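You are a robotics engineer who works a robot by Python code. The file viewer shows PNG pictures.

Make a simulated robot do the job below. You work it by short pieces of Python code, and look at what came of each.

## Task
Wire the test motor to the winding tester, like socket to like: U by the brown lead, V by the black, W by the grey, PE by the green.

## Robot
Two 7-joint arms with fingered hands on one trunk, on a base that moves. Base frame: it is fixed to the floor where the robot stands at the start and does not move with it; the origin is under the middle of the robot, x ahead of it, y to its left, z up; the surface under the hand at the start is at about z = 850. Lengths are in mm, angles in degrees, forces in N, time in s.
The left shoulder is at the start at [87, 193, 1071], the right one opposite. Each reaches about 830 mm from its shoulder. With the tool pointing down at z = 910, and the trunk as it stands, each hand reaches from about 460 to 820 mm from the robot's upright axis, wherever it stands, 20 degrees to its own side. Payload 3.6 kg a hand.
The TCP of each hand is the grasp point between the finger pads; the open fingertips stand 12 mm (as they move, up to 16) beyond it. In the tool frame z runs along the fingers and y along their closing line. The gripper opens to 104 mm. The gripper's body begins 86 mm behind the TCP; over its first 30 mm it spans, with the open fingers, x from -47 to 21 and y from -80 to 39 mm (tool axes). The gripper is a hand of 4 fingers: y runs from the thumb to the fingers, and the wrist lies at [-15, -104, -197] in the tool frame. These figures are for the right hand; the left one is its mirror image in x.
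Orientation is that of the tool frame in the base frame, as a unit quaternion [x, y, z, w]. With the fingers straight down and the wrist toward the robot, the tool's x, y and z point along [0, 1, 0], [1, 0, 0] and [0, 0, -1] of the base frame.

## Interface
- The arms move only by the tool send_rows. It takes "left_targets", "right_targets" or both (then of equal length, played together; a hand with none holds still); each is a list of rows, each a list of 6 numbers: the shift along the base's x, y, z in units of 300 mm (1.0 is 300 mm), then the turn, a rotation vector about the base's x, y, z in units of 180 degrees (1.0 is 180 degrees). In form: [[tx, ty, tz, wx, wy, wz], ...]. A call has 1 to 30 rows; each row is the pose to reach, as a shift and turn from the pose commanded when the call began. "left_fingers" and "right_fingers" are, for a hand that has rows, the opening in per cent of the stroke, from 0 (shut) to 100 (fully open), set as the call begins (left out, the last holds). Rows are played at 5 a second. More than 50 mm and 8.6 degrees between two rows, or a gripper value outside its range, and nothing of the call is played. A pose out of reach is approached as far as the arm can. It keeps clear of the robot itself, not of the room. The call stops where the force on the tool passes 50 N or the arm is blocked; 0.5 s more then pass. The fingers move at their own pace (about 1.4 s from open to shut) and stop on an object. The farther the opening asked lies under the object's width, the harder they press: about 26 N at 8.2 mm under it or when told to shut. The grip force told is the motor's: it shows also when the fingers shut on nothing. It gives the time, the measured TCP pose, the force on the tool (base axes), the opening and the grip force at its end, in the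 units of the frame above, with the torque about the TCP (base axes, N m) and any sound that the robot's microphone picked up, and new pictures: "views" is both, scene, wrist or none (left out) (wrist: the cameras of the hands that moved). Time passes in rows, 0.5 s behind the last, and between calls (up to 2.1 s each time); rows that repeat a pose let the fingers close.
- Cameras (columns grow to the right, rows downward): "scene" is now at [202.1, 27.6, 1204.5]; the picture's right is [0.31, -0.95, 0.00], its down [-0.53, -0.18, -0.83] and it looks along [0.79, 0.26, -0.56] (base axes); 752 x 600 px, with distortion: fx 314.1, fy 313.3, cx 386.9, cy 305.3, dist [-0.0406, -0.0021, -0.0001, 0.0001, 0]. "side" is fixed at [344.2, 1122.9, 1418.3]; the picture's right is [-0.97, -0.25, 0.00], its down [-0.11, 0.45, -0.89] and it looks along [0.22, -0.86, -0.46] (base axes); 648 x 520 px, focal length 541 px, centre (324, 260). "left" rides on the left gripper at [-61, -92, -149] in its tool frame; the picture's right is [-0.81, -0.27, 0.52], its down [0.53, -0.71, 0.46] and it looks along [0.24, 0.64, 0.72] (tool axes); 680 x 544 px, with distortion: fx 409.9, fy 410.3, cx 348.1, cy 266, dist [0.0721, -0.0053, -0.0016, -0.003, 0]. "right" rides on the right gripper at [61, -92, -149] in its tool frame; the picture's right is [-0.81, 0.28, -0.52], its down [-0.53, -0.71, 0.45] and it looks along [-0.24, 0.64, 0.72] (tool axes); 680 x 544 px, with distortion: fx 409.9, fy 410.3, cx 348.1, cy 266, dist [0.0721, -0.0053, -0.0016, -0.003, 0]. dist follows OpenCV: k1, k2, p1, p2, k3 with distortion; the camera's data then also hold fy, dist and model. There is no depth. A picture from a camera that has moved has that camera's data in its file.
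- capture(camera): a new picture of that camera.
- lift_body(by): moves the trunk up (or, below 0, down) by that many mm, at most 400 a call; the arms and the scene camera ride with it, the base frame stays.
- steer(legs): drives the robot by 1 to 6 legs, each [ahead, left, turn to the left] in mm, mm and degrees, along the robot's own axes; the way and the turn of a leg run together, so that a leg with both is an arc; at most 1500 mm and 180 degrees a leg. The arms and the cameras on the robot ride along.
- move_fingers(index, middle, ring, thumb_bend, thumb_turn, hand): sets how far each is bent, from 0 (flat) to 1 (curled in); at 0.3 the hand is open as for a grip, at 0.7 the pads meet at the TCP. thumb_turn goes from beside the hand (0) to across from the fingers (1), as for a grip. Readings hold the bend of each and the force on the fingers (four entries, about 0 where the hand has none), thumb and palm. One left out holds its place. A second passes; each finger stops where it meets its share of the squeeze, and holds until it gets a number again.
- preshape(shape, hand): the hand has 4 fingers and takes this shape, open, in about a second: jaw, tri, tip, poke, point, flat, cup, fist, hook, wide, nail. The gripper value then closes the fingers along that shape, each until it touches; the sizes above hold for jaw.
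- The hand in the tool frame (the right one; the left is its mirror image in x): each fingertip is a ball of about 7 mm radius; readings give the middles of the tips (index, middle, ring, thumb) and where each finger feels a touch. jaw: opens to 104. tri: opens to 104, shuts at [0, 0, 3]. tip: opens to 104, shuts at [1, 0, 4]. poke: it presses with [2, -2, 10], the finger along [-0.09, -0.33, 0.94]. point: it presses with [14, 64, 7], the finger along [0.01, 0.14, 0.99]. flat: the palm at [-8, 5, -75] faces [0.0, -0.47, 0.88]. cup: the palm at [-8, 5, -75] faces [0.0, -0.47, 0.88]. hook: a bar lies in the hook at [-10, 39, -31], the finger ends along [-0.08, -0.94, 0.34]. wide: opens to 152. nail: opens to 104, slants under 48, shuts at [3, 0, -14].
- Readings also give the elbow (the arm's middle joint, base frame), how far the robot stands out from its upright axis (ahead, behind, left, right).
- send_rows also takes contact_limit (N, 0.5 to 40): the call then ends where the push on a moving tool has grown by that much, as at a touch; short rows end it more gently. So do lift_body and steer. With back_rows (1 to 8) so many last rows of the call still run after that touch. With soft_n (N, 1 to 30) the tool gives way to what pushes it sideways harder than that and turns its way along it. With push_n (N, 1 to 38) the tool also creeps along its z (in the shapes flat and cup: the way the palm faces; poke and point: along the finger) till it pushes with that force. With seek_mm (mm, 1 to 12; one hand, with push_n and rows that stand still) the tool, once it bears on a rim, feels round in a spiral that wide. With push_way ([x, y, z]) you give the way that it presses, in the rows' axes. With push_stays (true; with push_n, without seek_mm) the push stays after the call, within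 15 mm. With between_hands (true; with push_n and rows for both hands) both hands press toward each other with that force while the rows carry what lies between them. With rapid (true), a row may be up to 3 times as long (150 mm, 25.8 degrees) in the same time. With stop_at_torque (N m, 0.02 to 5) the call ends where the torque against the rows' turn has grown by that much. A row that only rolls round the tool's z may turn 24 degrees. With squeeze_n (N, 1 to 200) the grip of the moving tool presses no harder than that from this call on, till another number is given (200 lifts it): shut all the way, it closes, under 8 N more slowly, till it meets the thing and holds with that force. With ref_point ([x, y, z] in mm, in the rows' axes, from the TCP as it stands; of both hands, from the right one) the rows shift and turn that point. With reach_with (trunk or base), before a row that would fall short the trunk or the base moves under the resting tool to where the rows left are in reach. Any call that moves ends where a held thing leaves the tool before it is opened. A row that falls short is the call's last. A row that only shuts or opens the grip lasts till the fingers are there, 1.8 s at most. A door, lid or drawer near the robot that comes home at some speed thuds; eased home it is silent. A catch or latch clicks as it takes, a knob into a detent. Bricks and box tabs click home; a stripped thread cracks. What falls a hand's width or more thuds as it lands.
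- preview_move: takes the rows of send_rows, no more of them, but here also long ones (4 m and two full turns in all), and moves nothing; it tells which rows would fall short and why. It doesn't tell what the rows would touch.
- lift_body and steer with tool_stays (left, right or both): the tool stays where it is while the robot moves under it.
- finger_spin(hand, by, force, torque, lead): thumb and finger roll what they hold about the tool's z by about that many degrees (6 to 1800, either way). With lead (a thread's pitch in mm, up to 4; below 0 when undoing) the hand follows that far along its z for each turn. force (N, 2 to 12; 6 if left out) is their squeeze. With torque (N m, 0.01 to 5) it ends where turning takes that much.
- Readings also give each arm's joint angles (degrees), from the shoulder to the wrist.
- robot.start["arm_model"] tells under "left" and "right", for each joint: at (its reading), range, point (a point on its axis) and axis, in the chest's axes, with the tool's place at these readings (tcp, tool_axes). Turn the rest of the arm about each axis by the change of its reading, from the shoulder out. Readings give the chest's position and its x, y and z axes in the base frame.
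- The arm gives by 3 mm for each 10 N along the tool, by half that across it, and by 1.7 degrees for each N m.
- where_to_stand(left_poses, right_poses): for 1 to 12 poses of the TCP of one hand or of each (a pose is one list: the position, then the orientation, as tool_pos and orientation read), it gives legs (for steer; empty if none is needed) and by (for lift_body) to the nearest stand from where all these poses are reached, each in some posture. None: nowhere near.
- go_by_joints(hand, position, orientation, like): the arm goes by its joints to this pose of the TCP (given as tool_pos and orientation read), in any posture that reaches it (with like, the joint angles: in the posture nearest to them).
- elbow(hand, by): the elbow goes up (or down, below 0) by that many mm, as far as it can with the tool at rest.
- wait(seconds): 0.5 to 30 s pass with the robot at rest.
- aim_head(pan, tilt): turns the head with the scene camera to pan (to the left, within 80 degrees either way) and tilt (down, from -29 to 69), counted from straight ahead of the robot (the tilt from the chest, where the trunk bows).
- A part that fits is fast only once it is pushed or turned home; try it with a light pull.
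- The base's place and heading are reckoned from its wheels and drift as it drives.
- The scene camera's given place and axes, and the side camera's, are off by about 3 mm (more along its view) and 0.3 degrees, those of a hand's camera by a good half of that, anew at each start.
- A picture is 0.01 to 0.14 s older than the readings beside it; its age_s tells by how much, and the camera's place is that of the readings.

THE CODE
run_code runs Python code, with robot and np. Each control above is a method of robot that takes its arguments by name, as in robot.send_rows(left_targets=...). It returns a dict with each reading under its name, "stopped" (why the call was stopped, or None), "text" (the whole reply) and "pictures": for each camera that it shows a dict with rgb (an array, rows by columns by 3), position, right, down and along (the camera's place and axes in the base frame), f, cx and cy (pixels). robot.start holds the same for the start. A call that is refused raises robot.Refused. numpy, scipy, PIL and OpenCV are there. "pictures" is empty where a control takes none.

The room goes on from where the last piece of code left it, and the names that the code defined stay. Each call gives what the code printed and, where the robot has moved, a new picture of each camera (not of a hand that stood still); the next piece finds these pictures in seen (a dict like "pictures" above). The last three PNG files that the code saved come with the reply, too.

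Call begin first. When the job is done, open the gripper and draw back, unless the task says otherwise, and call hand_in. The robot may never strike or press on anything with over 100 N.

Request:
begin()

```text
The code runs in /workdir/runs/start0.
clock: 0.0
left_tool_pos: [300.0, 347.7, 1241.7]
left_orientation: [0.707, 0.707, 0.0, 0.0]
left_ft_force: [0.1, 0.2, -0.2]
left_ft_torque: [0.01, -0.01, -0.02]
left_width: 103.6
left_gripper_force: 0.2
left_shape: jaw
left_bend: [0.3, 0.3, 0.3, 0.3, 0.97]
left_finger forces: [0.0, 0.1, 0.1, 0.1, 0.0, 0.1]
left_fingertips: [[-6.1, 58.3, 2.7], [10.4, 59.0, 3.9], [28.4, 60.2, -0.9], [-0.2, -58.8, 1.2]]
left_joint angles: [70.2, 126.8, 15.7, 102.8, 129.0, -93.4, 19.7]
left_elbow: [-3.3, 438.8, 1242.5]
right_tool_pos: [483.6, -32.7, 1171.2]
right_orientation: [0.707, 0.707, 0.001, 0.001]
right_ft_force: [-0.1, 0.1, -0.2]
right_ft_torque: [0.01, -0.02, 0.02]
right_width: 103.6
right_gripper_force: 0.0
right_shape: jaw
right_bend: [0.3, 0.3, 0.3, 0.3, 0.97]
right_finger forces: [0.1, 0.0, 0.0, 0.0, 0.0, 0.1]
right_fingertips: [[5.7, 58.0, 2.8], [-10.5, 58.9, 4.2], [-28.1, 59.6, 0.5], [0.3, -58.9, 1.7]]
right_joint angles: [147.9, 21.6, -60.8, 96.9, -100.5, 115.0, -110.3]
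right_elbow: [353.8, -285.4, 1203.8]
trunk travel left (down, up): [-300.0, 236.0]
robot x, y, heading: [0.1, -0.3, 0.2]
stands out: [560.0, 284.0, 513.0, 356.0]
chest position: [69.3, -0.8, 1081.6]
chest axes: [[0.8266, 0.0, -0.5628], [0.0, 1.0, 0.0], [0.5628, 0.0, 0.8266]]
head pan, tilt: [18.2, 34.2]
at 0 s; pictures: scene, right, left, side
```

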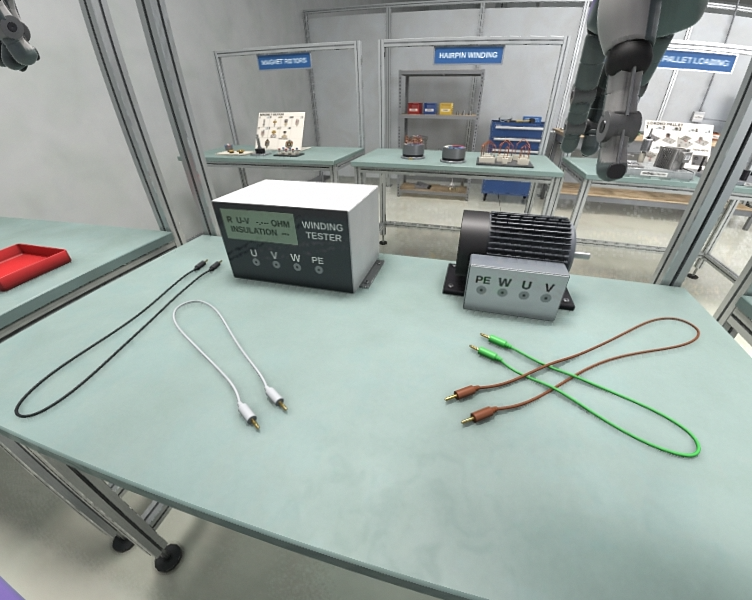

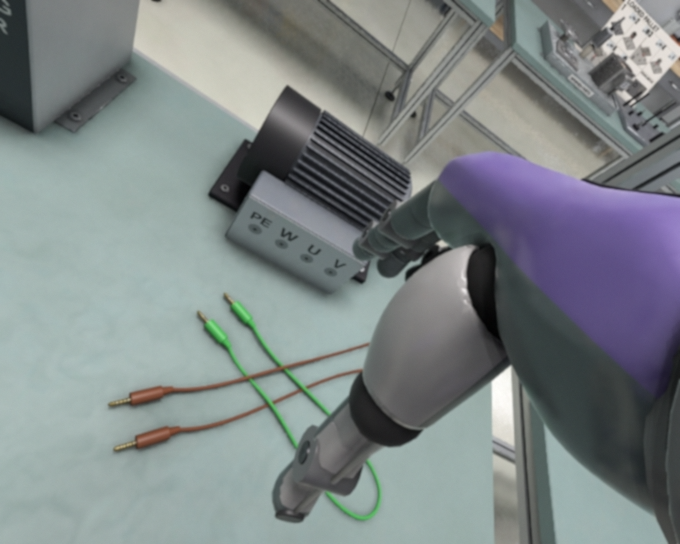

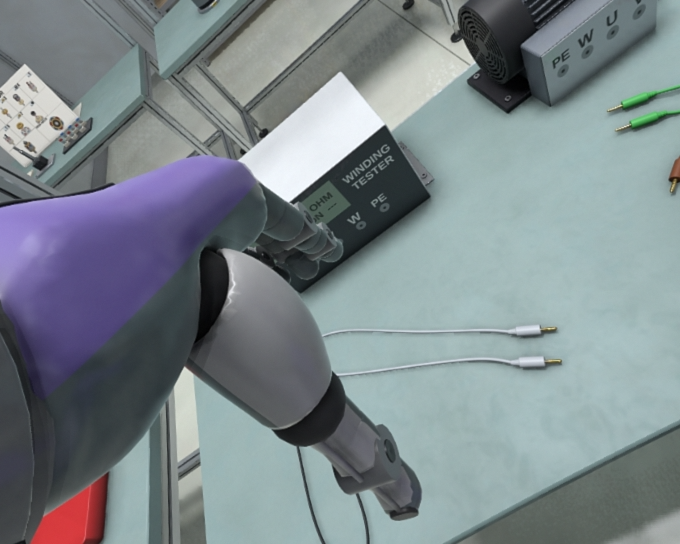

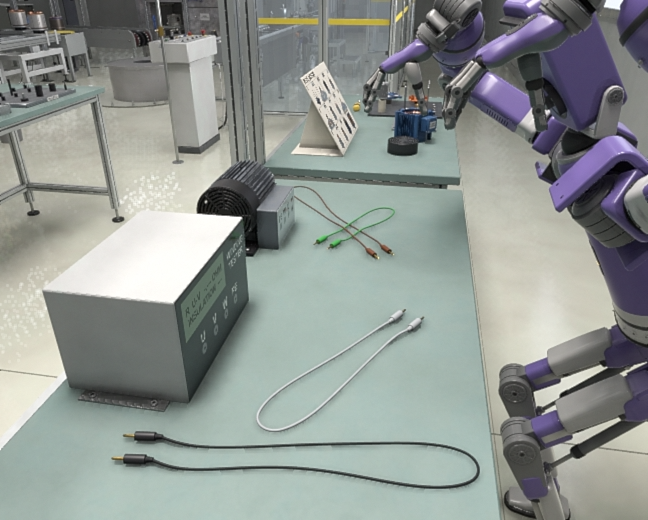

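```python
import numpy as np, cv2
from PIL import Image
from scipy.spatial.transform import Rotation as Rot
np.set_printoptions(precision=2, suppress=True, linewidth=160)
s=robot.start
print(s.keys())
for k,p in s['pictures'].items():
    print(k,{a:(b if a!='rgb' else b.shape) for a,b in p.items()})
print(s['arm_model'])
import os; print(os.listdir('.'))
```

```text
dict_keys(['stopped', 'text', 'clock', 'left_tool_pos', 'left_orientation', 'left_ft_force', 'left_ft_torque', 'left_width', 'left_gripper_force', 'left_shape', 'left_bend', 'left_finger forces', 'left_fingertips', 'left_joint angles', 'left_elbow', 'right_tool_pos', 'right_orientation', 'right_ft_force', 'right_ft_torque', 'right_width', 'right_gripper_force', 'right_shape', 'right_bend', 'right_finger forces', 'right_fingertips', 'right_joint angles', 'right_elbow', 'trunk travel left (down, up)', 'robot x, y, heading', 'stands out', 'chest position', 'chest axes', 'head pan, tilt', 'pictures', 'arm_model'])
scene {'position': array([ 202.1,   27.6, 1204.5]), 'right': array([ 0.31, -0.95,  0.  ]), 'down': array([-0.53, -0.18, -0.83]), 'along': array([ 0.79,  0.26, -0.56]), 'f': 314.1, 'cx': 386.9, 'cy': 305.3, 'fy': 313.3, 'dist': array([-0.04, -0.  , -0.  ,  0.  ,  0.  ]), 'model': 'radial', 'age_s': 0.029, 'rgb': (600, 752, 3)}
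right {'position': array([ 393.3,   30.6, 1320.2]), 'right': array([ 0.27, -0.81,  0.52]), 'down': array([-0.71, -0.53, -0.46]), 'along': array([ 0.65, -0.24, -0.72]), 'f': 409.9, 'cx': 348.1, 'cy': 266.0, 'fy': 410.3, 'dist': array([ 0.07, -0.01, -0.  , -0.  ,  0.  ]), 'model': 'radial', 'age_s': 0.024, 'rgb': (544, 680, 3)}
left {'position': array([ 208.2,  285.8, 1390.6]), 'right': array([-0.27, -0.81, -0.52]), 'down': array([-0.71,  0.53, -0.46]), 'along': array([ 0.65,  0.24, -0.72]), 'f': 409.9, 'cx': 348.1, 'cy': 266.0, 'fy': 410.3, 'dist': array([ 0.07, -0.01, -0.  , -0.  ,  0.  ]), 'model': 'radial', 'age_s': 0.027, 'rgb': (544, 680, 3)}
side {'position': array([ 344.2, 1122.9, 1418.3]), 'right': array([-0.97, -0.25,  0.  ]), 'down': array([-0.11,  0.45, -0.89]), 'along': array([ 0.22, -0.86, -0.46]), 'f': 540.9, 'cx': 324.0, 'cy': 260.0, 'age_s': 0.04, 'rgb': (520, 648, 3)}
{'left': {'at': [70.22, 126.81, 15.65, 102.85, 128.98, -93.45, 19.67], 'range': [[-66.0, 170.0], [-23.0, 147.0], [-147.0, 147.0], [2.0, 144.0], [-164.0, 164.0], [-115.0, 115.0], [-172.0, 172.0]], 'point': [[20.0, 124.6, 0.0], [20.0, 192.6, 0.0], [-32.8, 267.5, 19.0], [-152.4, 437.7, 91.8], [-145.0, 428.5, 187.8], [-97.0, 362.7, 365.9], [-45.0, 362.7, 348.2]], 'axis': [[0.0, -1.0, 0.0], [0.3384, 0.0, 0.941], [0.5639, -0.8006, -0.2028], [0.8167, 0.577, -0.007], [-0.2449, 0.3356, -0.9096], [-0.1077, -0.9418, -0.3185], [-0.9471, -0.0003, 0.321]], 'slides': [False, False, False, False, False, False, False], 'tcp': [100.3, 347.8, 261.7], 'tool_axes': [[-0.0004, 1.0, -0.0004], [0.8263, 0.0006, 0.5632], [0.5632, 0.0, -0.8263]]}, 'right': {'at': [147.94, 21.57, -60.82, 96.87, -100.53, 115.02, -110.28], 'range': [[-66.0, 170.0], [-23.0, 147.0], [-147.0, 147.0], [2.0, 144.0], [-164.0, 164.0], [-115.0,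 115.0], [-172.0, 172.0]], 'point': [[20.0, -124.6, 0.0], [20.0, -192.6, 0.0], [66.2, -227.0, 73.8], [166.9, -283.7, 261.4], [152.7, -213.1, 325.9], [93.9, -46.6, 410.7], [146.0, -46.6, 393.1]], 'axis': [[0.0, -1.0, 0.0], [0.8475, 0.0, -0.5308], [0.4936, -0.3677, 0.7882], [-0.8351, -0.4535, 0.3114], [-0.3002, 0.8501, 0.4328], [-0.3006, 0.3463, -0.8887], [0.9473, 0.0, -0.3204]], 'slides': [False, False, False, False, False, False, False], 'tcp': [291.4, -31.7, 306.6], 'tool_axes': [[-0.0001, 1.0, -0.0004], [0.826, 0.0003, 0.5637], [0.5637, -0.0002, -0.826]]}}
['now.json', '.link', '.new', '.mark', '.shown', 'printed.txt', 'pics']
at 0 s; pictures: none, as the robot has not moved
```

```python
def ray(p,uv):
    K=np.array([[p['f'],0,p['cx']],[0,p.get('fy',p['f']),p['cy']],[0,0,1.]])
    d=np.array(p.get('dist',np.zeros(5)),float)
    n=cv2.undistortPointsIter(np.array([[uv]],float),K,d,None,None,(cv2.TERM_CRITERIA_COUNT|cv2.TERM_CRITERIA_EPS,50,1e-9))[0,0]
    v=n[0]*np.array(p['right'])+n[1]*np.array(p['down'])+np.array(p['along'])
    return np.array(p['position'],float),v/np.linalg.norm(v)
def proj(p,X):
    X=np.atleast_2d(np.array(X,float))-p['position']
    c=np.stack([X@p['right'],X@p['down'],X@p['along']],1)
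    K=np.array([[p['f'],0,p['cx']],[0,p.get('fy',p['f']),p['cy']],[0,0,1.]])
    d=np.array(p.get('dist',np.zeros(5)),float)
    return cv2.projectPoints(c,np.zeros(3),np.zeros(3),K,d)[0][:,0].squeeze()
def onz(p,uv,z):
    o,v=ray(p,uv); return o+v*(z-o[2])/v[2]
def onplane(p,uv,P0,n):
    o,v=ray(p,uv); return o+v*((np.array(P0)-o)@n)/(v@n)
def tri(*obs):
    A=np.zeros((3,3));b=np.zeros(3);rs=[]
    for p,uv in obs:
        o,v=ray(p,uv);M=np.eye(3)-np.outer(v,v);A+=M;b+=M@o;rs.append((o,M))
    X=np.linalg.solve(A,b)
    return X,np.array([np.linalg.norm(M@(X-o)) for o,M in rs])
def crop(p,box,s=4,name='c.png',grid=True,marks=None):
    im=p['rgb'] if isinstance(p,dict) else p
    x0,y0,x1,y1=[int(v) for v in box]
    x0=max(x0,0);y0=max(y0,0);x1=min(x1,im.shape[1]);y1=min(y1,im.shape[0])
    c=cv2.resize(np.ascontiguousarray(im[y0:y1,x0:x1]),None,fx=s,fy=s,interpolation=cv2.INTER_CUBIC)
    if grid:
        st=10 if s>=5 else 20
        for x in range((x0//st+1)*st,x1,st):
            X=int((x-x0+.5)*s);cv2.line(c,(X,0),(X,8),(255,255,0),1);cv2.putText(c,str(x),(X-12,20),0,0.35,(255,0,0),1)
        for y in range((y0//st+1)*st,y1,st):
            Y=int((y-y0+.5)*s);cv2.line(c,(0,Y),(8,Y),(255,255,0),1);cv2.putText(c,str(y),(10,Y+4),0,0.35,(255,0,0),1)
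    if marks is not None:
        for m in np.atleast_2d(marks):
            cv2.drawMarker(c,(int((m[0]-x0+.5)*s),int((m[1]-y0+.5)*s)),(255,0,0),cv2.MARKER_CROSS,9,1)
    if name: Image.fromarray(c).save(name)
    return c
P0=robot.start['pictures']
print(P0['scene']['right'].tolist(), P0['scene']['dist'].tolist())
crop(P0['scene'],(200,170,400,310),5,'a.png');crop(P0['scene'],(430,200,610,440),4,'b.png');crop(P0['right'],(90,170,380,470),3,'c.png')
S,Rr,L,D=P0['scene'],P0['right'],P0['left'],P0['side']
for n,o in dict(mPE=[(S,(482,291)),(Rr,(255,229)),(L,(563,70))],mW=[(S,(503,293)),(Rr,(281,243)),(L,(588,50))],mU=[(S,(525,295)),(Rr,(306,258)),(L,(613,32))],mV=[(S,(546,298)),(Rr,(331,272)),(L,(636,14))],
  tW=[(S,(297,267)),(L,(361,224))],tPE=[(S,(319,269)),(L,(384,207))],
  br1=[(S,(446,399)),(Rr,(109,405))],br2=[(S,(461,423)),(Rr,(114,449))],g1=[(S,(481,334)),(Rr,(224,294)),(L,(608,110))],g2=[(S,(470,346)),(Rr,(198,312)),(L,(615,130))],
  w1=[(S,(286,410)),(L,(556,329)),(D,(405,310))],w2=[(S,(259,430)),(L,(561,361)),(D,(423,318))]).items():
    print(n,*tri(*o))
```

```text
[0.3117, -0.9502, 0.0] [-0.0406, -0.0021, -0.0001, 0.0001, 0.0]
mPE [741.92  18.77 892.17] [4.88 4.66 2.04]
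mW [742.87 -19.29 895.01] [4.98 5.11 2.05]
mU [744.93 -57.64 895.07] [5.66 4.69 1.56]
mV [754.04 -97.3  889.41] [5.04 3.36 2.74]
tW [719.82 403.32 890.99] [0.3 0.3]
tPE [724.71 353.32 890.5 ] [1.69 1.69]
br1 [495.16  41.86 857.18] [3.38 3.38]
br2 [465.84  16.51 853.3 ] [2.8 2.8]
g1 [660.15   7.72 852.58] [4.46 3.99 2.34]
g2 [623.71  22.44 850.89] [3.99 3.5  2.42]
w1 [410.88 240.73 856.23] [2.97 3.55 2.05]
w2 [375.18 257.64 854.41] [3.08 3.8  2.21]
at 0 s; pictures: a.png, b.png, c.png
```

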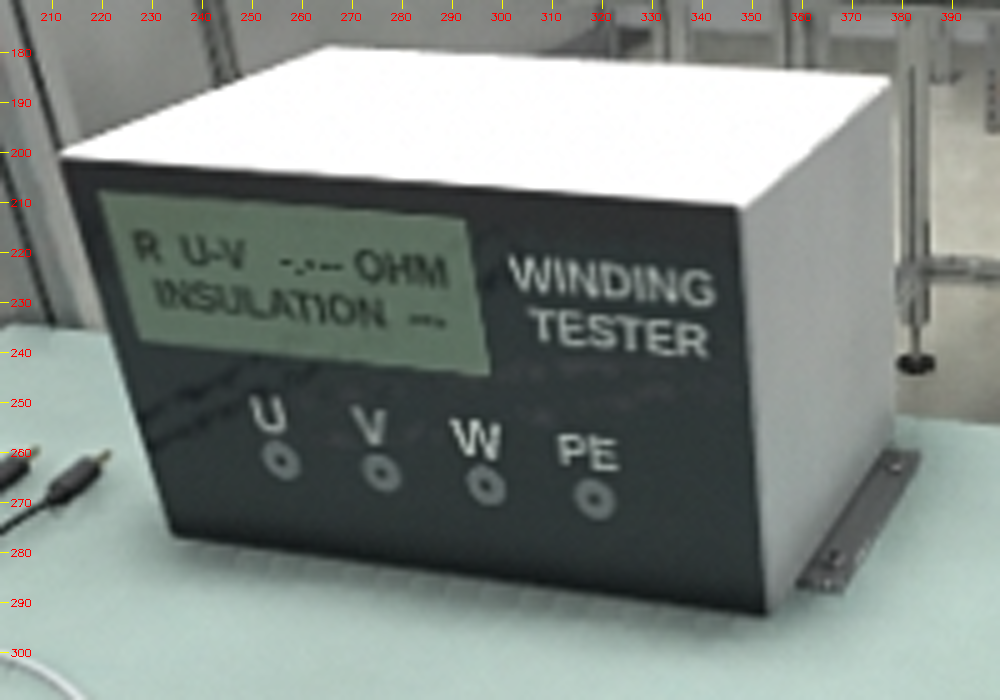

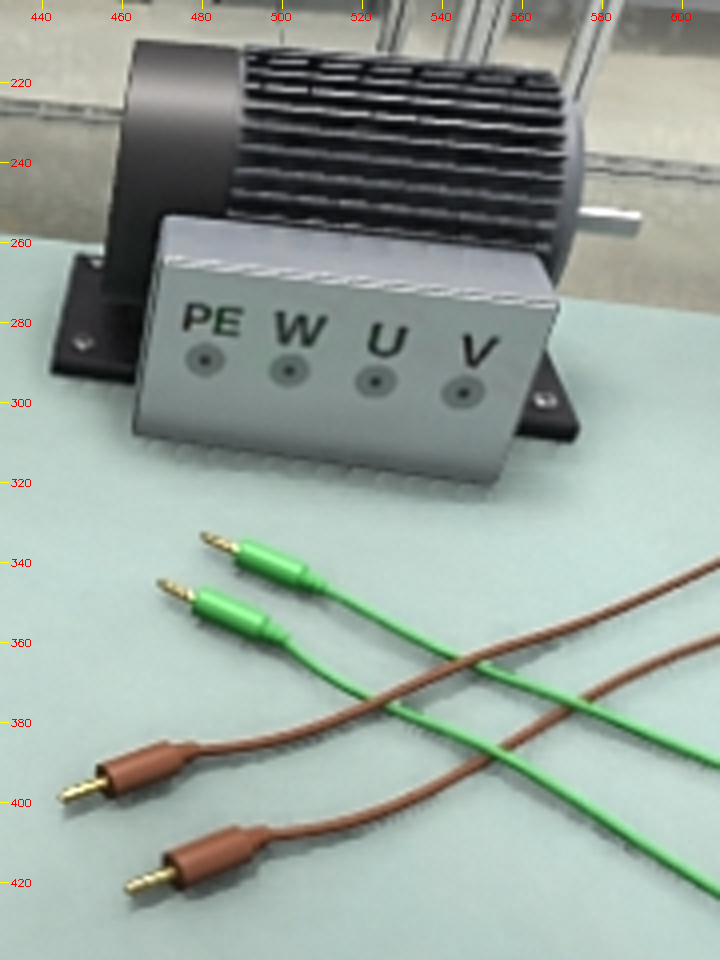

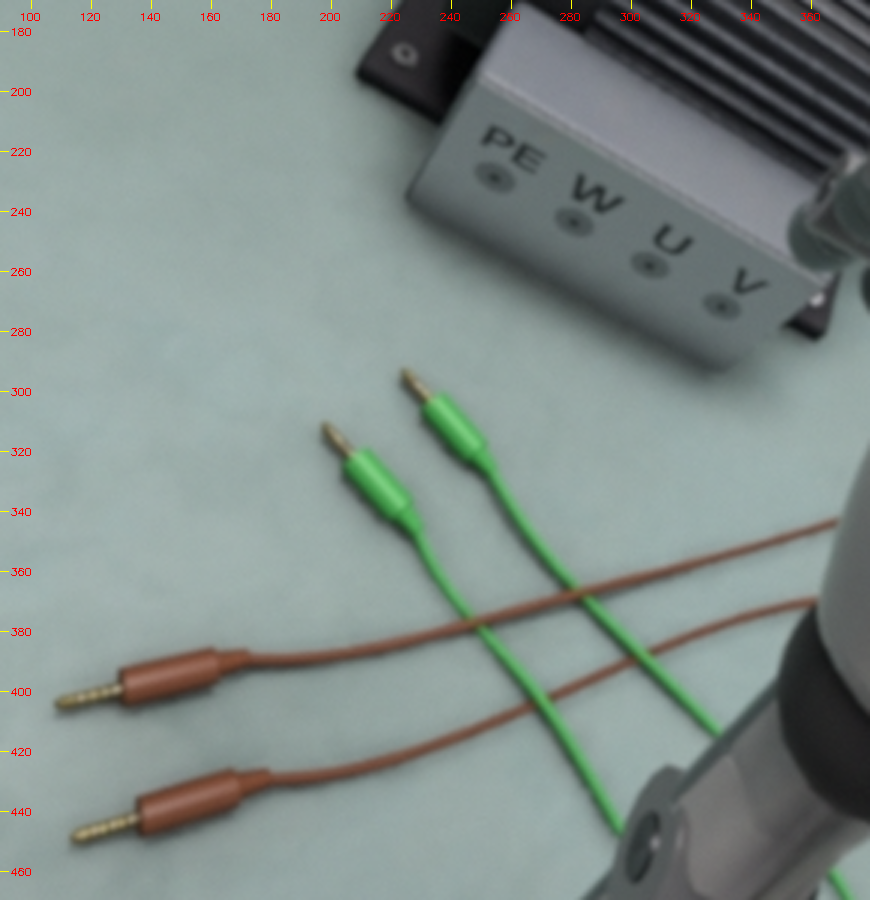

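```python
def ortho(p,xr=(200,1000),yr=(-450,900),z=853,res=1.25,name='o.png',step=100):
    xs=np.arange(xr[1],xr[0],-res);ys=np.arange(yr[1],yr[0],-res)
    X,Y=np.meshgrid(xs,ys,indexing='ij');Pw=np.stack([X,Y,np.full_like(X,z)],-1)-p['position']
    a=Pw@p['along'];u=Pw@p['right']/a;v=Pw@p['down']/a
    d=np.array(p.get('dist',np.zeros(5)));r2=u*u+v*v;k=1+d[0]*r2+d[1]*r2*r2
    uu=u*k+2*d[2]*u*v+d[3]*(r2+2*u*u);vv=v*k+d[2]*(r2+2*v*v)+2*d[3]*u*v
    mu=p['f']*uu+p['cx'];mv=p.get('fy',p['f'])*vv+p['cy'];bad=(a<1)|(r2>4);mu[bad]=-10
    im=cv2.remap(np.ascontiguousarray(p['rgb']),mu.astype('f4'),mv.astype('f4'),cv2.INTER_CUBIC)
    for x in range(int(np.ceil(xr[0]/step)*step),int(xr[1]),step):
        r=int((xr[1]-x)/res);cv2.putText(im,str(x),(2,r+4),0,0.4,(255,0,0),1)
        for y in range(int(np.ceil(yr[0]/step)*step),int(yr[1]),step):
            c=int((yr[1]-y)/res);cv2.drawMarker(im,(c,r),(255,0,0),cv2.MARKER_CROSS,5,1)
    for y in range(int(np.ceil(yr[0]/step)*step),int(yr[1]),step):
        cv2.putText(im,str(y),(int((yr[1]-y)/res)-12,12),0,0.4,(255,0,0),1)
    if name: Image.fromarray(im).save(name)
    return im
ortho(S,name='a.png');ortho(D,name='b.png');
```

```text
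at 0 s; pictures: a.png, b.png
```

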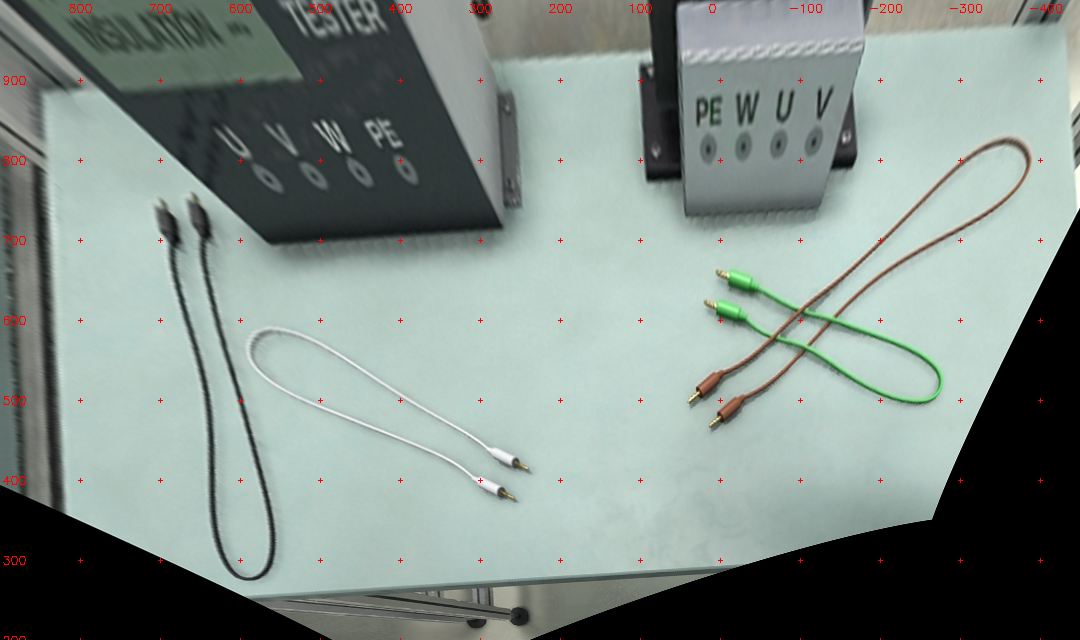

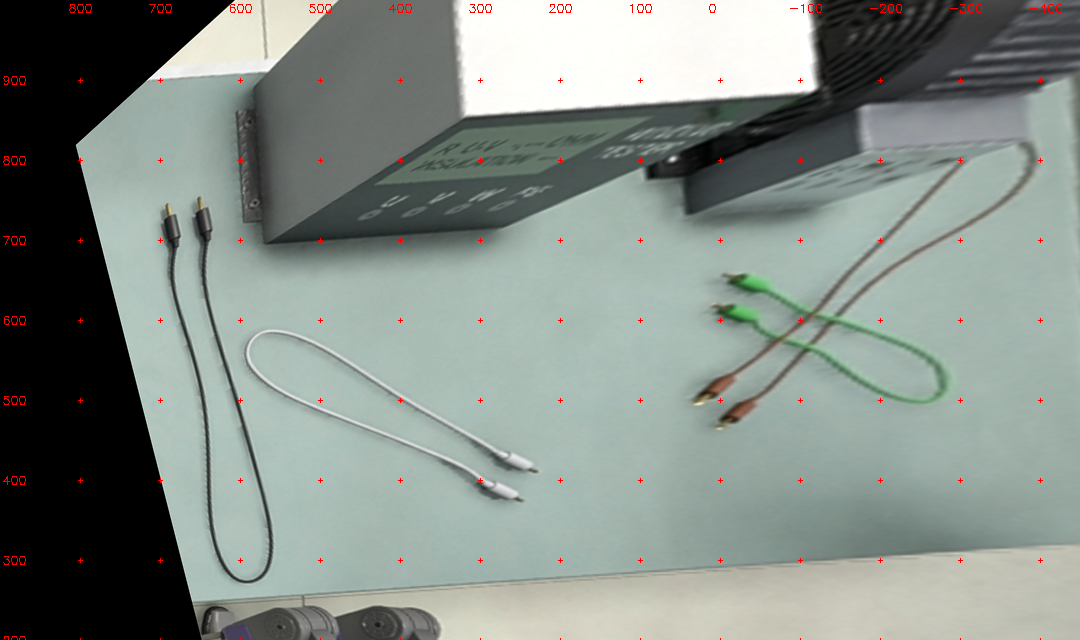

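```python
ST={'r':robot.start}
def upd(r):
    ST['r']=r
    return r
def pose(h,r=None):
    r=r or ST['r']; return np.array(r[h+'_tool_pos'],float),Rot.from_quat(r[h+'_orientation'])
def rep(h,r=None,fing=False):
    r=r or ST['r'];p,R=pose(h,r)
    print(h,'t',r['clock'],'stop',r['stopped'],'pos',p,'F',r[h+'_ft_force'],'T',r[h+'_ft_torque'],'w',r[h+'_width'],'g',r[h+'_gripper_force'],'q',np.round(r[h+'_joint angles']).tolist())
    if fing: print('   tips',r[h+'_fingertips'],'ff',r[h+'_finger forces'],'bend',r[h+'_bend'])
def mkrows(h,wps,step=40,astep=7.5):
    p0,R0=pose(h);rows=[];pa,Ra=p0,R0
    for p,R in wps:
        p=np.array(p,float);R=Ra if R is None else R
        dv=(R*Ra.inv()).as_rotvec()
        n=max(1,int(np.ceil(max(np.linalg.norm(p-pa)/step,np.degrees(np.linalg.norm(dv))/astep))))
        for i in range(1,n+1):
            pi=pa+(p-pa)*i/n;Ri=Rot.from_rotvec(dv*i/n)*Ra
            rows.append(list((pi-p0)/300)+list((Ri*R0.inv()).as_rotvec()/np.pi))
        pa,Ra=p,R
    return [[float(v) for v in r] for r in rows]
def send(h,rows,fingers=None,**kw):
    a={h+'_targets':rows}
    if fingers is not None:a[h+'_fingers']=fingers
    return upd(robot.send_rows(**a,**kw))
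def move(h,p=None,R=None,step=40,astep=7.5,hold=0,fingers=None,**kw):
    if p is None:p=pose(h)[0]
    while True:
        rows=mkrows(h,[(p,R)],step,astep)
        if len(rows)+hold<=30:
            return send(h,rows+[rows[-1]]*hold,fingers,**kw)
        r=send(h,rows[:30-hold-1],fingers,**kw)
        if r['stopped']:return r
def prev(h,wps,step=45,astep=8.4):
    rows=mkrows(h,wps,step,astep)
    if len(rows)>30: rows=[rows[i] for i in np.linspace(0,len(rows)-1,30).astype(int)]
    return robot.preview_move(**{h+'_targets':rows})
def cap(c):
    r=robot.capture(camera=c); return r['pictures'][c]
Z=[[0.]*6]
r=upd(robot.preshape(shape='tip',hand='right'));print(r['text'])
r=send('right',Z*6,fingers=14);rep('right',fing=True)
a=cap('scene');b=cap('right')
r=upd(robot.preshape(shape='tri',hand='right'))
r=send('right',Z*6,fingers=14);rep('right',fing=True)
a2=cap('scene');b2=cap('right')
r=upd(robot.preshape(shape='jaw',hand='right'))
r=send('right',Z*6,fingers=14);rep('right',fing=True)
a3=cap('scene');b3=cap('right')
Image.fromarray(np.hstack([crop(x,(530,0,720,220),2.5,None,False) for x in (a,a2,a3)])).save('a.png')
Image.fromarray(np.hstack([crop(x,(240,120,580,460),1.5,None,False) for x in (b,b2,b3)])).save('b.png')
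```

```text
clock: 0.9
left_tool_pos: [300.0, 347.7, 1241.7]
left_orientation: [0.707, 0.707, 0.0, 0.0]
left_ft_force: [1.0, 0.7, 0.0]
left_ft_torque: [0.02, 0.0, 0.04]
left_width: 103.6
left_gripper_force: 0.1
left_shape: jaw
left_bend: [0.3, 0.3, 0.3, 0.3, 0.97]
left_finger forces: [0.1, 0.0, 0.0, 0.0, 0.1, 0.1]
left_fingertips: [[-6.1, 58.3, 2.7], [10.4, 59.0, 3.9], [28.4, 60.2, -0.9], [-0.2, -58.8, 1.2]]
left_joint angles: [70.2, 126.8, 15.7, 102.8, 129.0, -93.4, 19.7]
left_elbow: [-3.3, 438.8, 1242.5]
right_tool_pos: [483.6, -32.7, 1171.3]
right_orientation: [0.707, 0.707, 0.001, 0.001]
right_ft_force: [0.3, -0.7, -0.9]
right_ft_torque: [0.02, -0.01, 0.02]
right_width: 98.5
right_gripper_force: 0.1
right_shape: tip
right_bend: [0.31, 0.9, 0.92, 0.3, 0.97]
right_finger forces: [0.1, 0.0, 0.0, 0.0, 0.0, 0.0]
right_fingertips: [[-0.2, 58.0, 2.5], [-9.0, -3.1, -41.7], [-25.2, -6.3, -50.6], [0.3, -58.9, 1.7]]
right_joint angles: [148.0, 21.6, -60.8, 96.9, -100.5, 115.0, -110.3]
right_elbow: [353.8, -285.4, 1203.8]
trunk travel left (down, up): [-300.0, 236.0]
robot x, y, heading: [0.1, -0.3, 0.2]
stands out: [550.0, 284.0, 513.0, 356.0]
chest position: [69.3, -0.8, 1081.6]
chest axes: [[0.8266, 0.0, -0.5628], [0.0, 1.0, 0.0], [0.5628, 0.0, 0.8266]]
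head pan, tilt: [18.2, 34.2]
right t 3.9 stop None pos [ 483.6  -32.7 1171.2] F [-0.4, 0.6, 0.2] T [0.01, 0.03, 0.0] w 14.5 g 0.0 q [148.0, 22.0, -61.0, 97.0, -100.0, 115.0, -110.0]
   tips [[-0.6, 12.9, 3.5], [-8.7, -3.3, -47.6], [-24.9, -7.1, -54.4], [-0.1, -15.3, 2.8]] ff [0.1, 0.0, 0.1, 0.0, 0.1, 0.0] bend [0.64, 0.93, 0.95, 0.65, 1.0]
right t 7.6 stop None pos [ 483.6  -32.7 1171.2] F [-0.8, 0.5, -0.5] T [-0.03, 0.02, -0.03] w 12.4 g 0.0 q [148.0, 22.0, -61.0, 97.0, -100.0, 115.0, -110.0]
   tips [[8.8, 14.1, 4.4], [-9.4, 14.2, 4.7], [-25.1, -6.9, -56.2], [-0.2, -14.9, 2.7]] ff [0.0, 0.1, 0.0, 0.1, 0.1, 0.1] bend [0.64, 0.64, 0.95, 0.65, 1.0]
right t 11.4 stop None pos [ 483.6  -32.7 1171.2] F [-0.4, 0.6, 0.3] T [0.03, -0.01, 0.02] w 14.0 g 0.1 q [148.0, 22.0, -61.0, 97.0, -100.0, 115.0, -110.0]
   tips [[6.5, 14.2, 4.0], [-11.4, 14.4, 4.3], [-27.4, 15.2, -0.3], [-0.5, -15.6, 3.2]] ff [0.1, 0.0, 0.0, 0.0, 0.0, 0.0] bend [0.65, 0.64, 0.65, 0.64, 1.0]
at 11 s; pictures: scene, right, side, a.png, b.png
```

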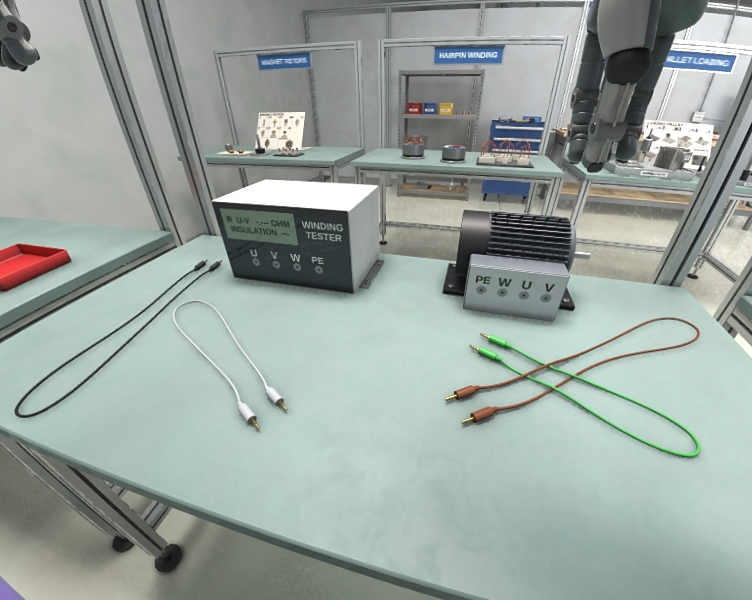

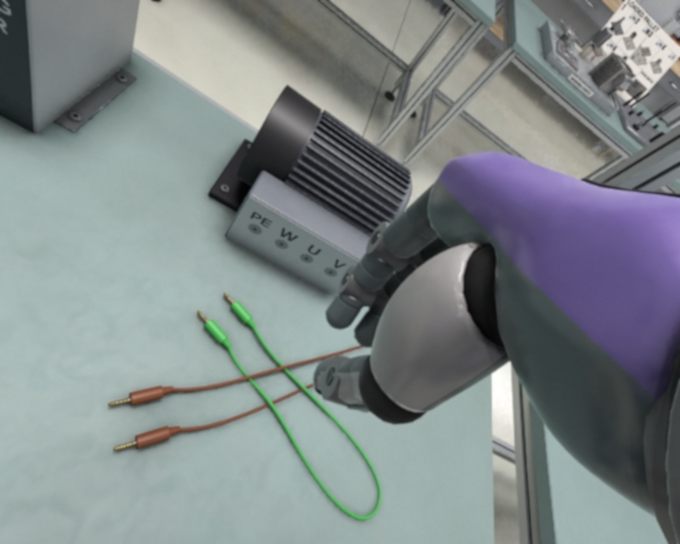

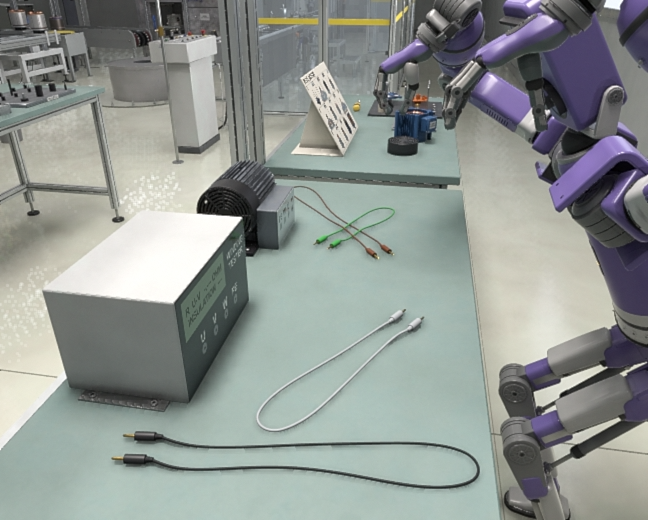

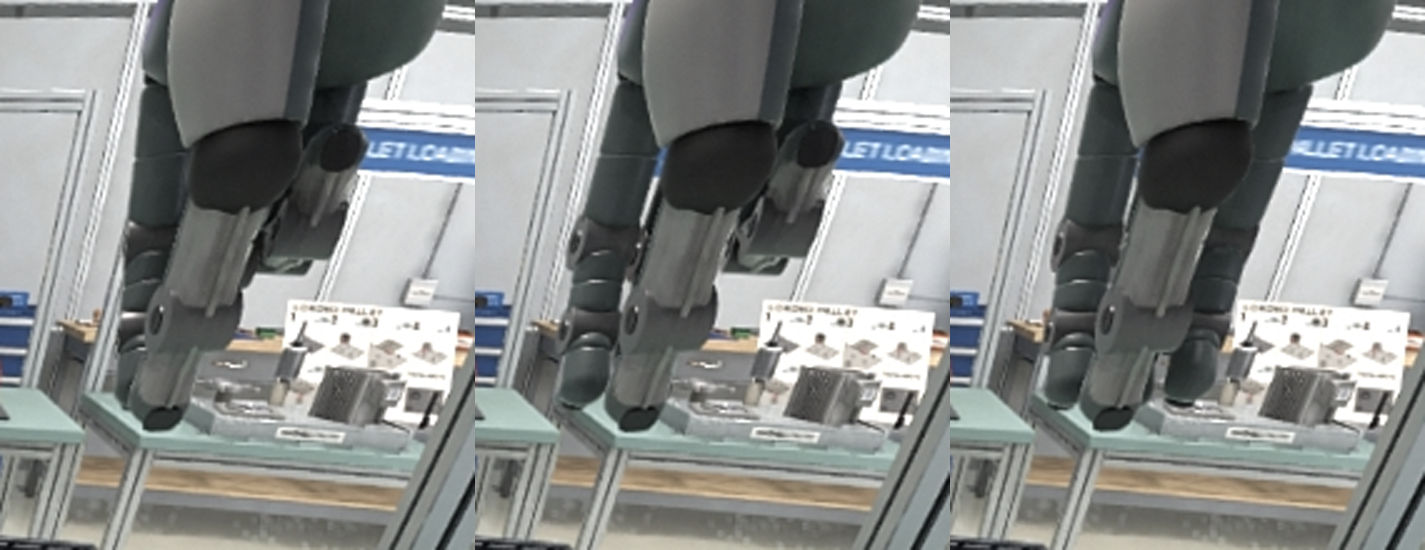

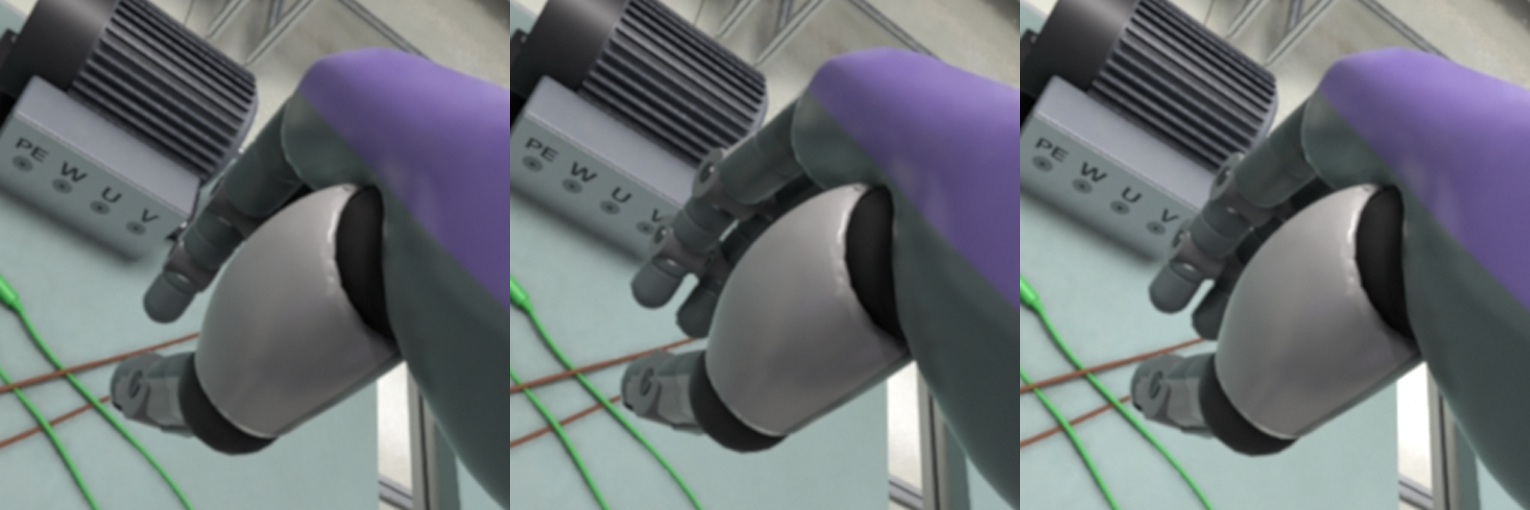

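```python
from scipy.optimize import least_squares
AM=robot.start['arm_model']
def fkc(h,q):
    m=AM[h];R=np.eye(3);t=np.zeros(3);pts=[]
    for i in range(7):
        a=np.array(m['axis'][i]);a=a/np.linalg.norm(a);p=np.array(m['point'][i])
        pts.append(R@p+t)
        Ri=Rot.from_rotvec(a*np.radians(q[i]-m['at'][i])).as_matrix()
        t=t+R@(p-Ri@p);R=R@Ri
    return R@np.array(m['tcp'])+t,R@np.array(m['tool_axes']).T,np.array(pts)
def chest(r=None):
    r=r or ST['r'];return np.array(r['chest position']),np.array(r['chest axes']).T
def fk(h,q,ch=None):
    c,C=ch or chest();p,R,pts=fkc(h,q);return C@p+c,C@R,pts@C.T+c
def ik(h,p,R,q0=None,ch=None,wm=0.02):
    rg=np.array(AM[h]['range']);mid=rg.mean(1);half=(rg[:,1]-rg[:,0])/2
    q0=np.array(ST['r'][h+'_joint angles'] if q0 is None else q0,float);Rm=R.as_matrix()
    def f(q):
        pp,RR,_=fk(h,q,ch)
        return np.r_[pp-p,Rot.from_matrix(RR@Rm.T).as_rotvec()*300,wm*100*((q-mid)/half)**3]
    s=least_squares(f,np.clip(q0,rg[:,0]+.1,rg[:,1]-.1),bounds=(rg[:,0],rg[:,1]),max_nfev=60)
    return s.x,np.linalg.norm(s.fun[:6]),np.min(np.minimum(s.x-rg[:,0],rg[:,1]-s.x))
def iks(h,p,R,ch=None,n=12,seed=0):
    rg=np.array(AM[h]['range']);rs=np.random.RandomState(seed);out=[]
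    for i in range(n):
        q,e,m=ik(h,p,R,None if i==0 else rg[:,0]+(rg[:,1]-rg[:,0])*(.15+.7*rs.rand(7)),ch)
        if e<2 and not any(np.abs(q-o[0]).max()<10 for o in out):out.append((q,e,m))
    return sorted(out,key=lambda o:-o[2])
RD=Rot.from_matrix(np.array([[0,1,0],[1,0,0],[0,0,-1.]]).T)
def plugR(h,az,tilt=0,roll=0):
    # index side of the hand points to azimuth az; tilt: hand leans back from the pin; roll>0: wrist comes over the TCP
    sg=1 if h=='right' else -1
    R=Rot.from_euler('z',az-90*sg,degrees=True)*RD
    return R*Rot.from_euler('x',-roll,degrees=True)*Rot.from_euler('y',-sg*tilt*-1,degrees=True)
for h in('right','left'):
    R=plugR(h,0,20,0);print(h,R.as_matrix().T, R.apply([-15 if h=='right' else 15,-104,-197]));print(plugR(h,0,0,30).apply([0,-104,-197]))
print(fk('right',ST['r']['right_joint angles'])[2])
c,C=chest()
for dx,dy in [(100,0),(100,150),(100,300),(160,150)]:
  for roll in (0,30):
    ch=(c+[dx,dy,0],C)
    o=iks('right',np.array([720,-57,897.]),plugR('right',4,0,roll),ch,8)
    print(dx,dy,roll,[(np.round(q).astype(int).tolist(),round(m),np.round(fk('right',q,ch)[2][3]).tolist()) for q,e,m in o])
print(tri((S,(348,211)),(D,(243,217)),(L,(385,124))),tri((S,(211.5,200.5)),(D,(176,303))))
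```

```text
right [[ 0.94  0.    0.34]
 [ 0.   -1.    0.  ]
 [ 0.34  0.   -0.94]] [-81.47 104.   179.99]
[ -0.   188.57 118.61]
left [[-0.94  0.   -0.34]
 [ 0.    1.    0.  ]
 [ 0.34 -0.   -0.94]] [ -81.47 -104.    179.99]
[  -0.   -188.57  118.61]
[[  85.83 -125.4  1070.34]
 [  85.83 -193.4  1070.34]
 [ 165.56 -227.85 1105.28]
 [ 354.42 -284.66 1203.54]
 [ 379.   -214.08 1264.86]
 [ 378.15  -47.6  1368.09]
 [ 411.28  -47.56 1324.2 ]]
100 0 0 [([138, -3, -114, 52, -90, 106, -47], 9, [490.0, -152.0, 1132.0]), ([137, -2, -111, 52, 87, -108, 133], 7, [492.0, -155.0, 1126.0])]
100 0 30 []
100 150 0 [([141, 22, -115, 72, -97, 102, -49], 13, [476.0, -133.0, 1145.0]), ([139, 22, -112, 72, 81, -104, 130], 11, [477.0, -137.0, 1137.0]), ([93, -20, 11, 72, 114, 114, -121], 1, [453.0, 56.0, 940.0]), ([93, -19, 10, 72, -65, -115, 60], 0, [454.0, 52.0, 939.0])]
100 150 30 [([85, -17, -8, 65, 101, 111, -112], 4, [435.0, 54.0, 907.0]), ([86, -16, -10, 65, -78, -112, 68], 3, [436.0, 49.0, 906.0]), ([139, 4, -131, 65, -103, 112, -45], 3, [493.0, -45.0, 1132.0])]
100 300 0 [([138, 40, -109, 73, -110, 100, -65], 15, [436.0, -75.0, 1121.0]), ([96, -10, 27, 73, -67, -102, 45], 13, [471.0, 148.0, 946.0]), ([97, -11, 30, 73, 111, 100, -136], 12, [471.0, 154.0, 950.0]), ([-35, 142, 57, 73, 79, -93, 117], 5, [436.0, -64.0, 1150.0])]
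100 300 30 [([82, -6, 3, 76, -75, -97, 57], 17, [435.0, 137.0, 883.0]), ([82, -7, 5, 76, 103, 96, -123], 16, [435.0, 143.0, 883.0]), ([139, 27, -128, 76, -120, 108, -51], 7, [469.0, -15.0, 1129.0]), ([134, 30, -118, 76, 52, -113, 125], 2, [467.0, -27.0, 1107.0])]
160 150 0 [([146, 29, -116, 91, -94, 104, -38], 11, [517.0, -170.0, 1162.0]), ([144, 29, -114, 91, 85, -106, 142], 9, [518.0, -173.0, 1156.0])]
160 150 30 [([147, 7, -135, 85, -93, 112, -31], 3, [542.0, -62.0, 1172.0]), ([74, -18, -11, 85, 94, 113, -123], 2, [456.0, 61.0, 863.0]), ([74, -18, -12, 85, -85, -113, 57], 2, [457.0, 58.0, 862.0])]
(array([ 715.19,  274.02, 1029.82]), array([4.31, 2.46, 5.04])) (array([ 695.33,  564.54, 1027.59]), array([1.82, 1.82]))
at 11 s; pictures: none, as the robot has not moved
```

```python
def plugR(h,az,tilt=0,roll=0):
    sg=1 if h=='right' else -1
    R=Rot.from_euler('z',az-90*sg,degrees=True)*RD
    return R*Rot.from_euler('x',roll,degrees=True)*Rot.from_euler('y',sg*tilt,degrees=True)
print(plugR('right',0,0,30).apply([0,-104,-197]),plugR('left',0,0,30).apply([0,-104,-197]))
for dx,dy in [(100,0),(100,150),(100,300),(160,150)]:
  for roll in (15,30,45):
    ch=(c+[dx,dy,0],C)
    o=iks('right',np.array([720,-57,897.]),plugR('right',4,0,roll),ch,8)
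    print(dx,dy,roll,[(np.round(q).astype(int).tolist(),round(m),np.round(fk('right',q,ch)[2][3]).tolist()) for q,e,m in o[:3]])
crop(seen['side'],(340,0,560,160),5,'a.png')
```

```text
[  0.    -8.43 222.61] [  0.     8.43 222.61]
100 0 15 [([138, 8, -108, 60, -86, 99, -46], 16, [492.0, -207.0, 1137.0]), ([137, 8, -105, 60, 92, -101, 135], 14, [493.0, -209.0, 1130.0])]
100 0 30 [([135, 17, -100, 65, -83, 93, -47], 22, [488.0, -257.0, 1123.0]), ([133, 17, -97, 65, 94, -95, 133], 20, [489.0, -258.0, 1115.0])]
100 0 45 [([130, 25, -93, 68, 102, -86, 129], 29, [479.0, -299.0, 1100.0]), ([130, 25, -92, 68, -79, 87, -51], 28, [480.0, -299.0, 1098.0])]
100 150 15 [([138, 30, -107, 72, -93, 98, -54], 17, [464.0, -173.0, 1133.0]), ([137, 30, -103, 72, 85, -100, 126], 15, [465.0, -175.0, 1125.0]), ([98, -21, 25, 72, 117, 115, -125], 0, [463.0, 57.0, 964.0])]
100 150 30 [([138, 36, -105, 71, 97, -91, 120], 24, [450.0, -202.0, 1127.0]), ([134, 36, -99, 71, -87, 94, -60], 21, [451.0, -204.0, 1114.0]), ([-38, 146, 67, 71, 102, -87, 119], 1, [449.0, -197.0, 1145.0])]
100 150 45 [([130, 41, -92, 68, -80, 90, -67], 25, [439.0, -226.0, 1093.0]), ([127, 41, -87, 67, 98, -92, 113], 23, [440.0, -226.0, 1085.0]), ([-39, 141, 67, 67, 114, -81, 110], 6, [437.0, -219.0, 1134.0])]
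100 300 15 [([140, 44, -111, 68, 83, -93, 108], 22, [424.0, -89.0, 1128.0]), ([135, 45, -101, 68, -102, 97, -73], 18, [425.0, -92.0, 1112.0]), ([133, 45, -96, 68, 75, -99, 107], 16, [425.0, -93.0, 1102.0])]
100 300 30 [([132, 47, -96, 59, -92, 94, -82], 21, [419.0, -101.0, 1101.0]), ([129, 47, -90, 59, 84, -97, 98], 18, [420.0, -101.0, 1092.0]), ([127, -10, 84, 59, -93, -91, 36], 13, [498.0, 132.0, 1088.0])]
100 300 45 [([129, 46, -92, 47, -80, 94, -93], 21, [422.0, -98.0, 1091.0]), ([127, 46, -86, 47, 95, -96, 88], 19, [423.0, -98.0, 1084.0]), ([131, 1, 97, 47, -95, -96, 38], 19, [495.0, 71.0, 1106.0])]
160 150 15 [([141, 38, -106, 92, -92, 100, -43], 15, [499.0, -214.0, 1139.0]), ([140, 38, -104, 92, 87, -101, 137], 14, [500.0, -215.0, 1133.0]), ([-31, 144, 62, 92, 95, -93, 136], 3, [496.0, -204.0, 1170.0])]
160 150 30 [([137, 46, -99, 91, 93, -94, 130], 21, [479.0, -247.0, 1118.0]), ([135, 46, -97, 91, -88, 95, -50], 20, [480.0, -247.0, 1113.0]), ([-30, 138, 60, 91, 104, -83, 128], 9, [475.0, -235.0, 1166.0])]
160 150 45 [([129, 52, -89, 88, -81, 90, -57], 25, [461.0, -270.0, 1087.0]), ([127, 52, -87, 88, 98, -91, 123], 24, [462.0, -270.0, 1082.0]), ([-30, 132, 59, 88, 114, -76, 118], 15, [457.0, -259.0, 1154.0])]
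at 11 s; pictures: a.png
```

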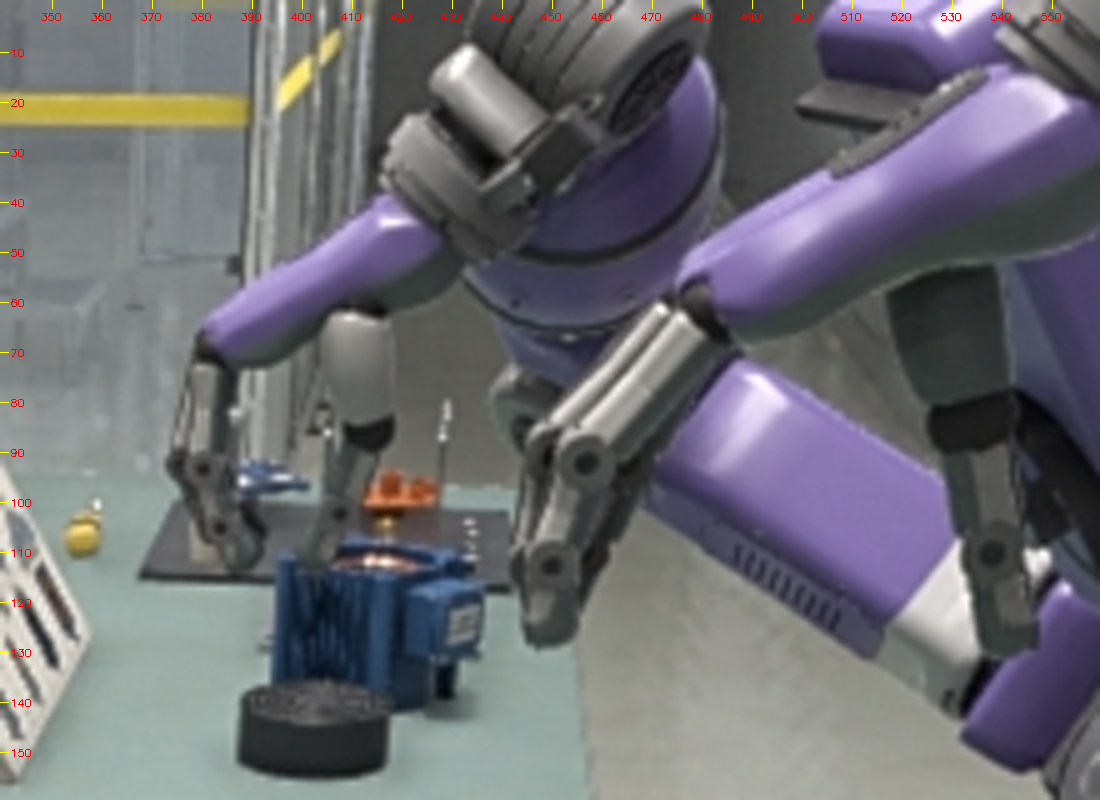

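```python
r=upd(robot.preshape(shape='tri',hand='right'))
Rg=plugR('right',135,8,0)
print(prev('right',[([520,15,980],Rg)])['text'])
q,e,m=ik('right',np.array([520,15,980.]),Rg);print(q,e,m)
q,e,m=ik('right',np.array([520,15,862.]),Rg);print(q,e,m)
```

```text
every row is in reach
right fingertips at the last pose, as now bent (base frame): [[554.0, 63.0, 978.0], [567.0, 51.0, 975.0], [538.0, -12.0, 1030.0], [478.0, -26.0, 979.0]]
[ 126.64   33.28  -74.09  103.72  -94.21   69.89 -150.34] 0.011165829119180268 21.660714787753022
[ 120.26   35.73  -87.79  107.   -104.84   54.72 -147.47] 0.010283919127509183 24.529300099070355
at 13 s; pictures: scene, right, side
```

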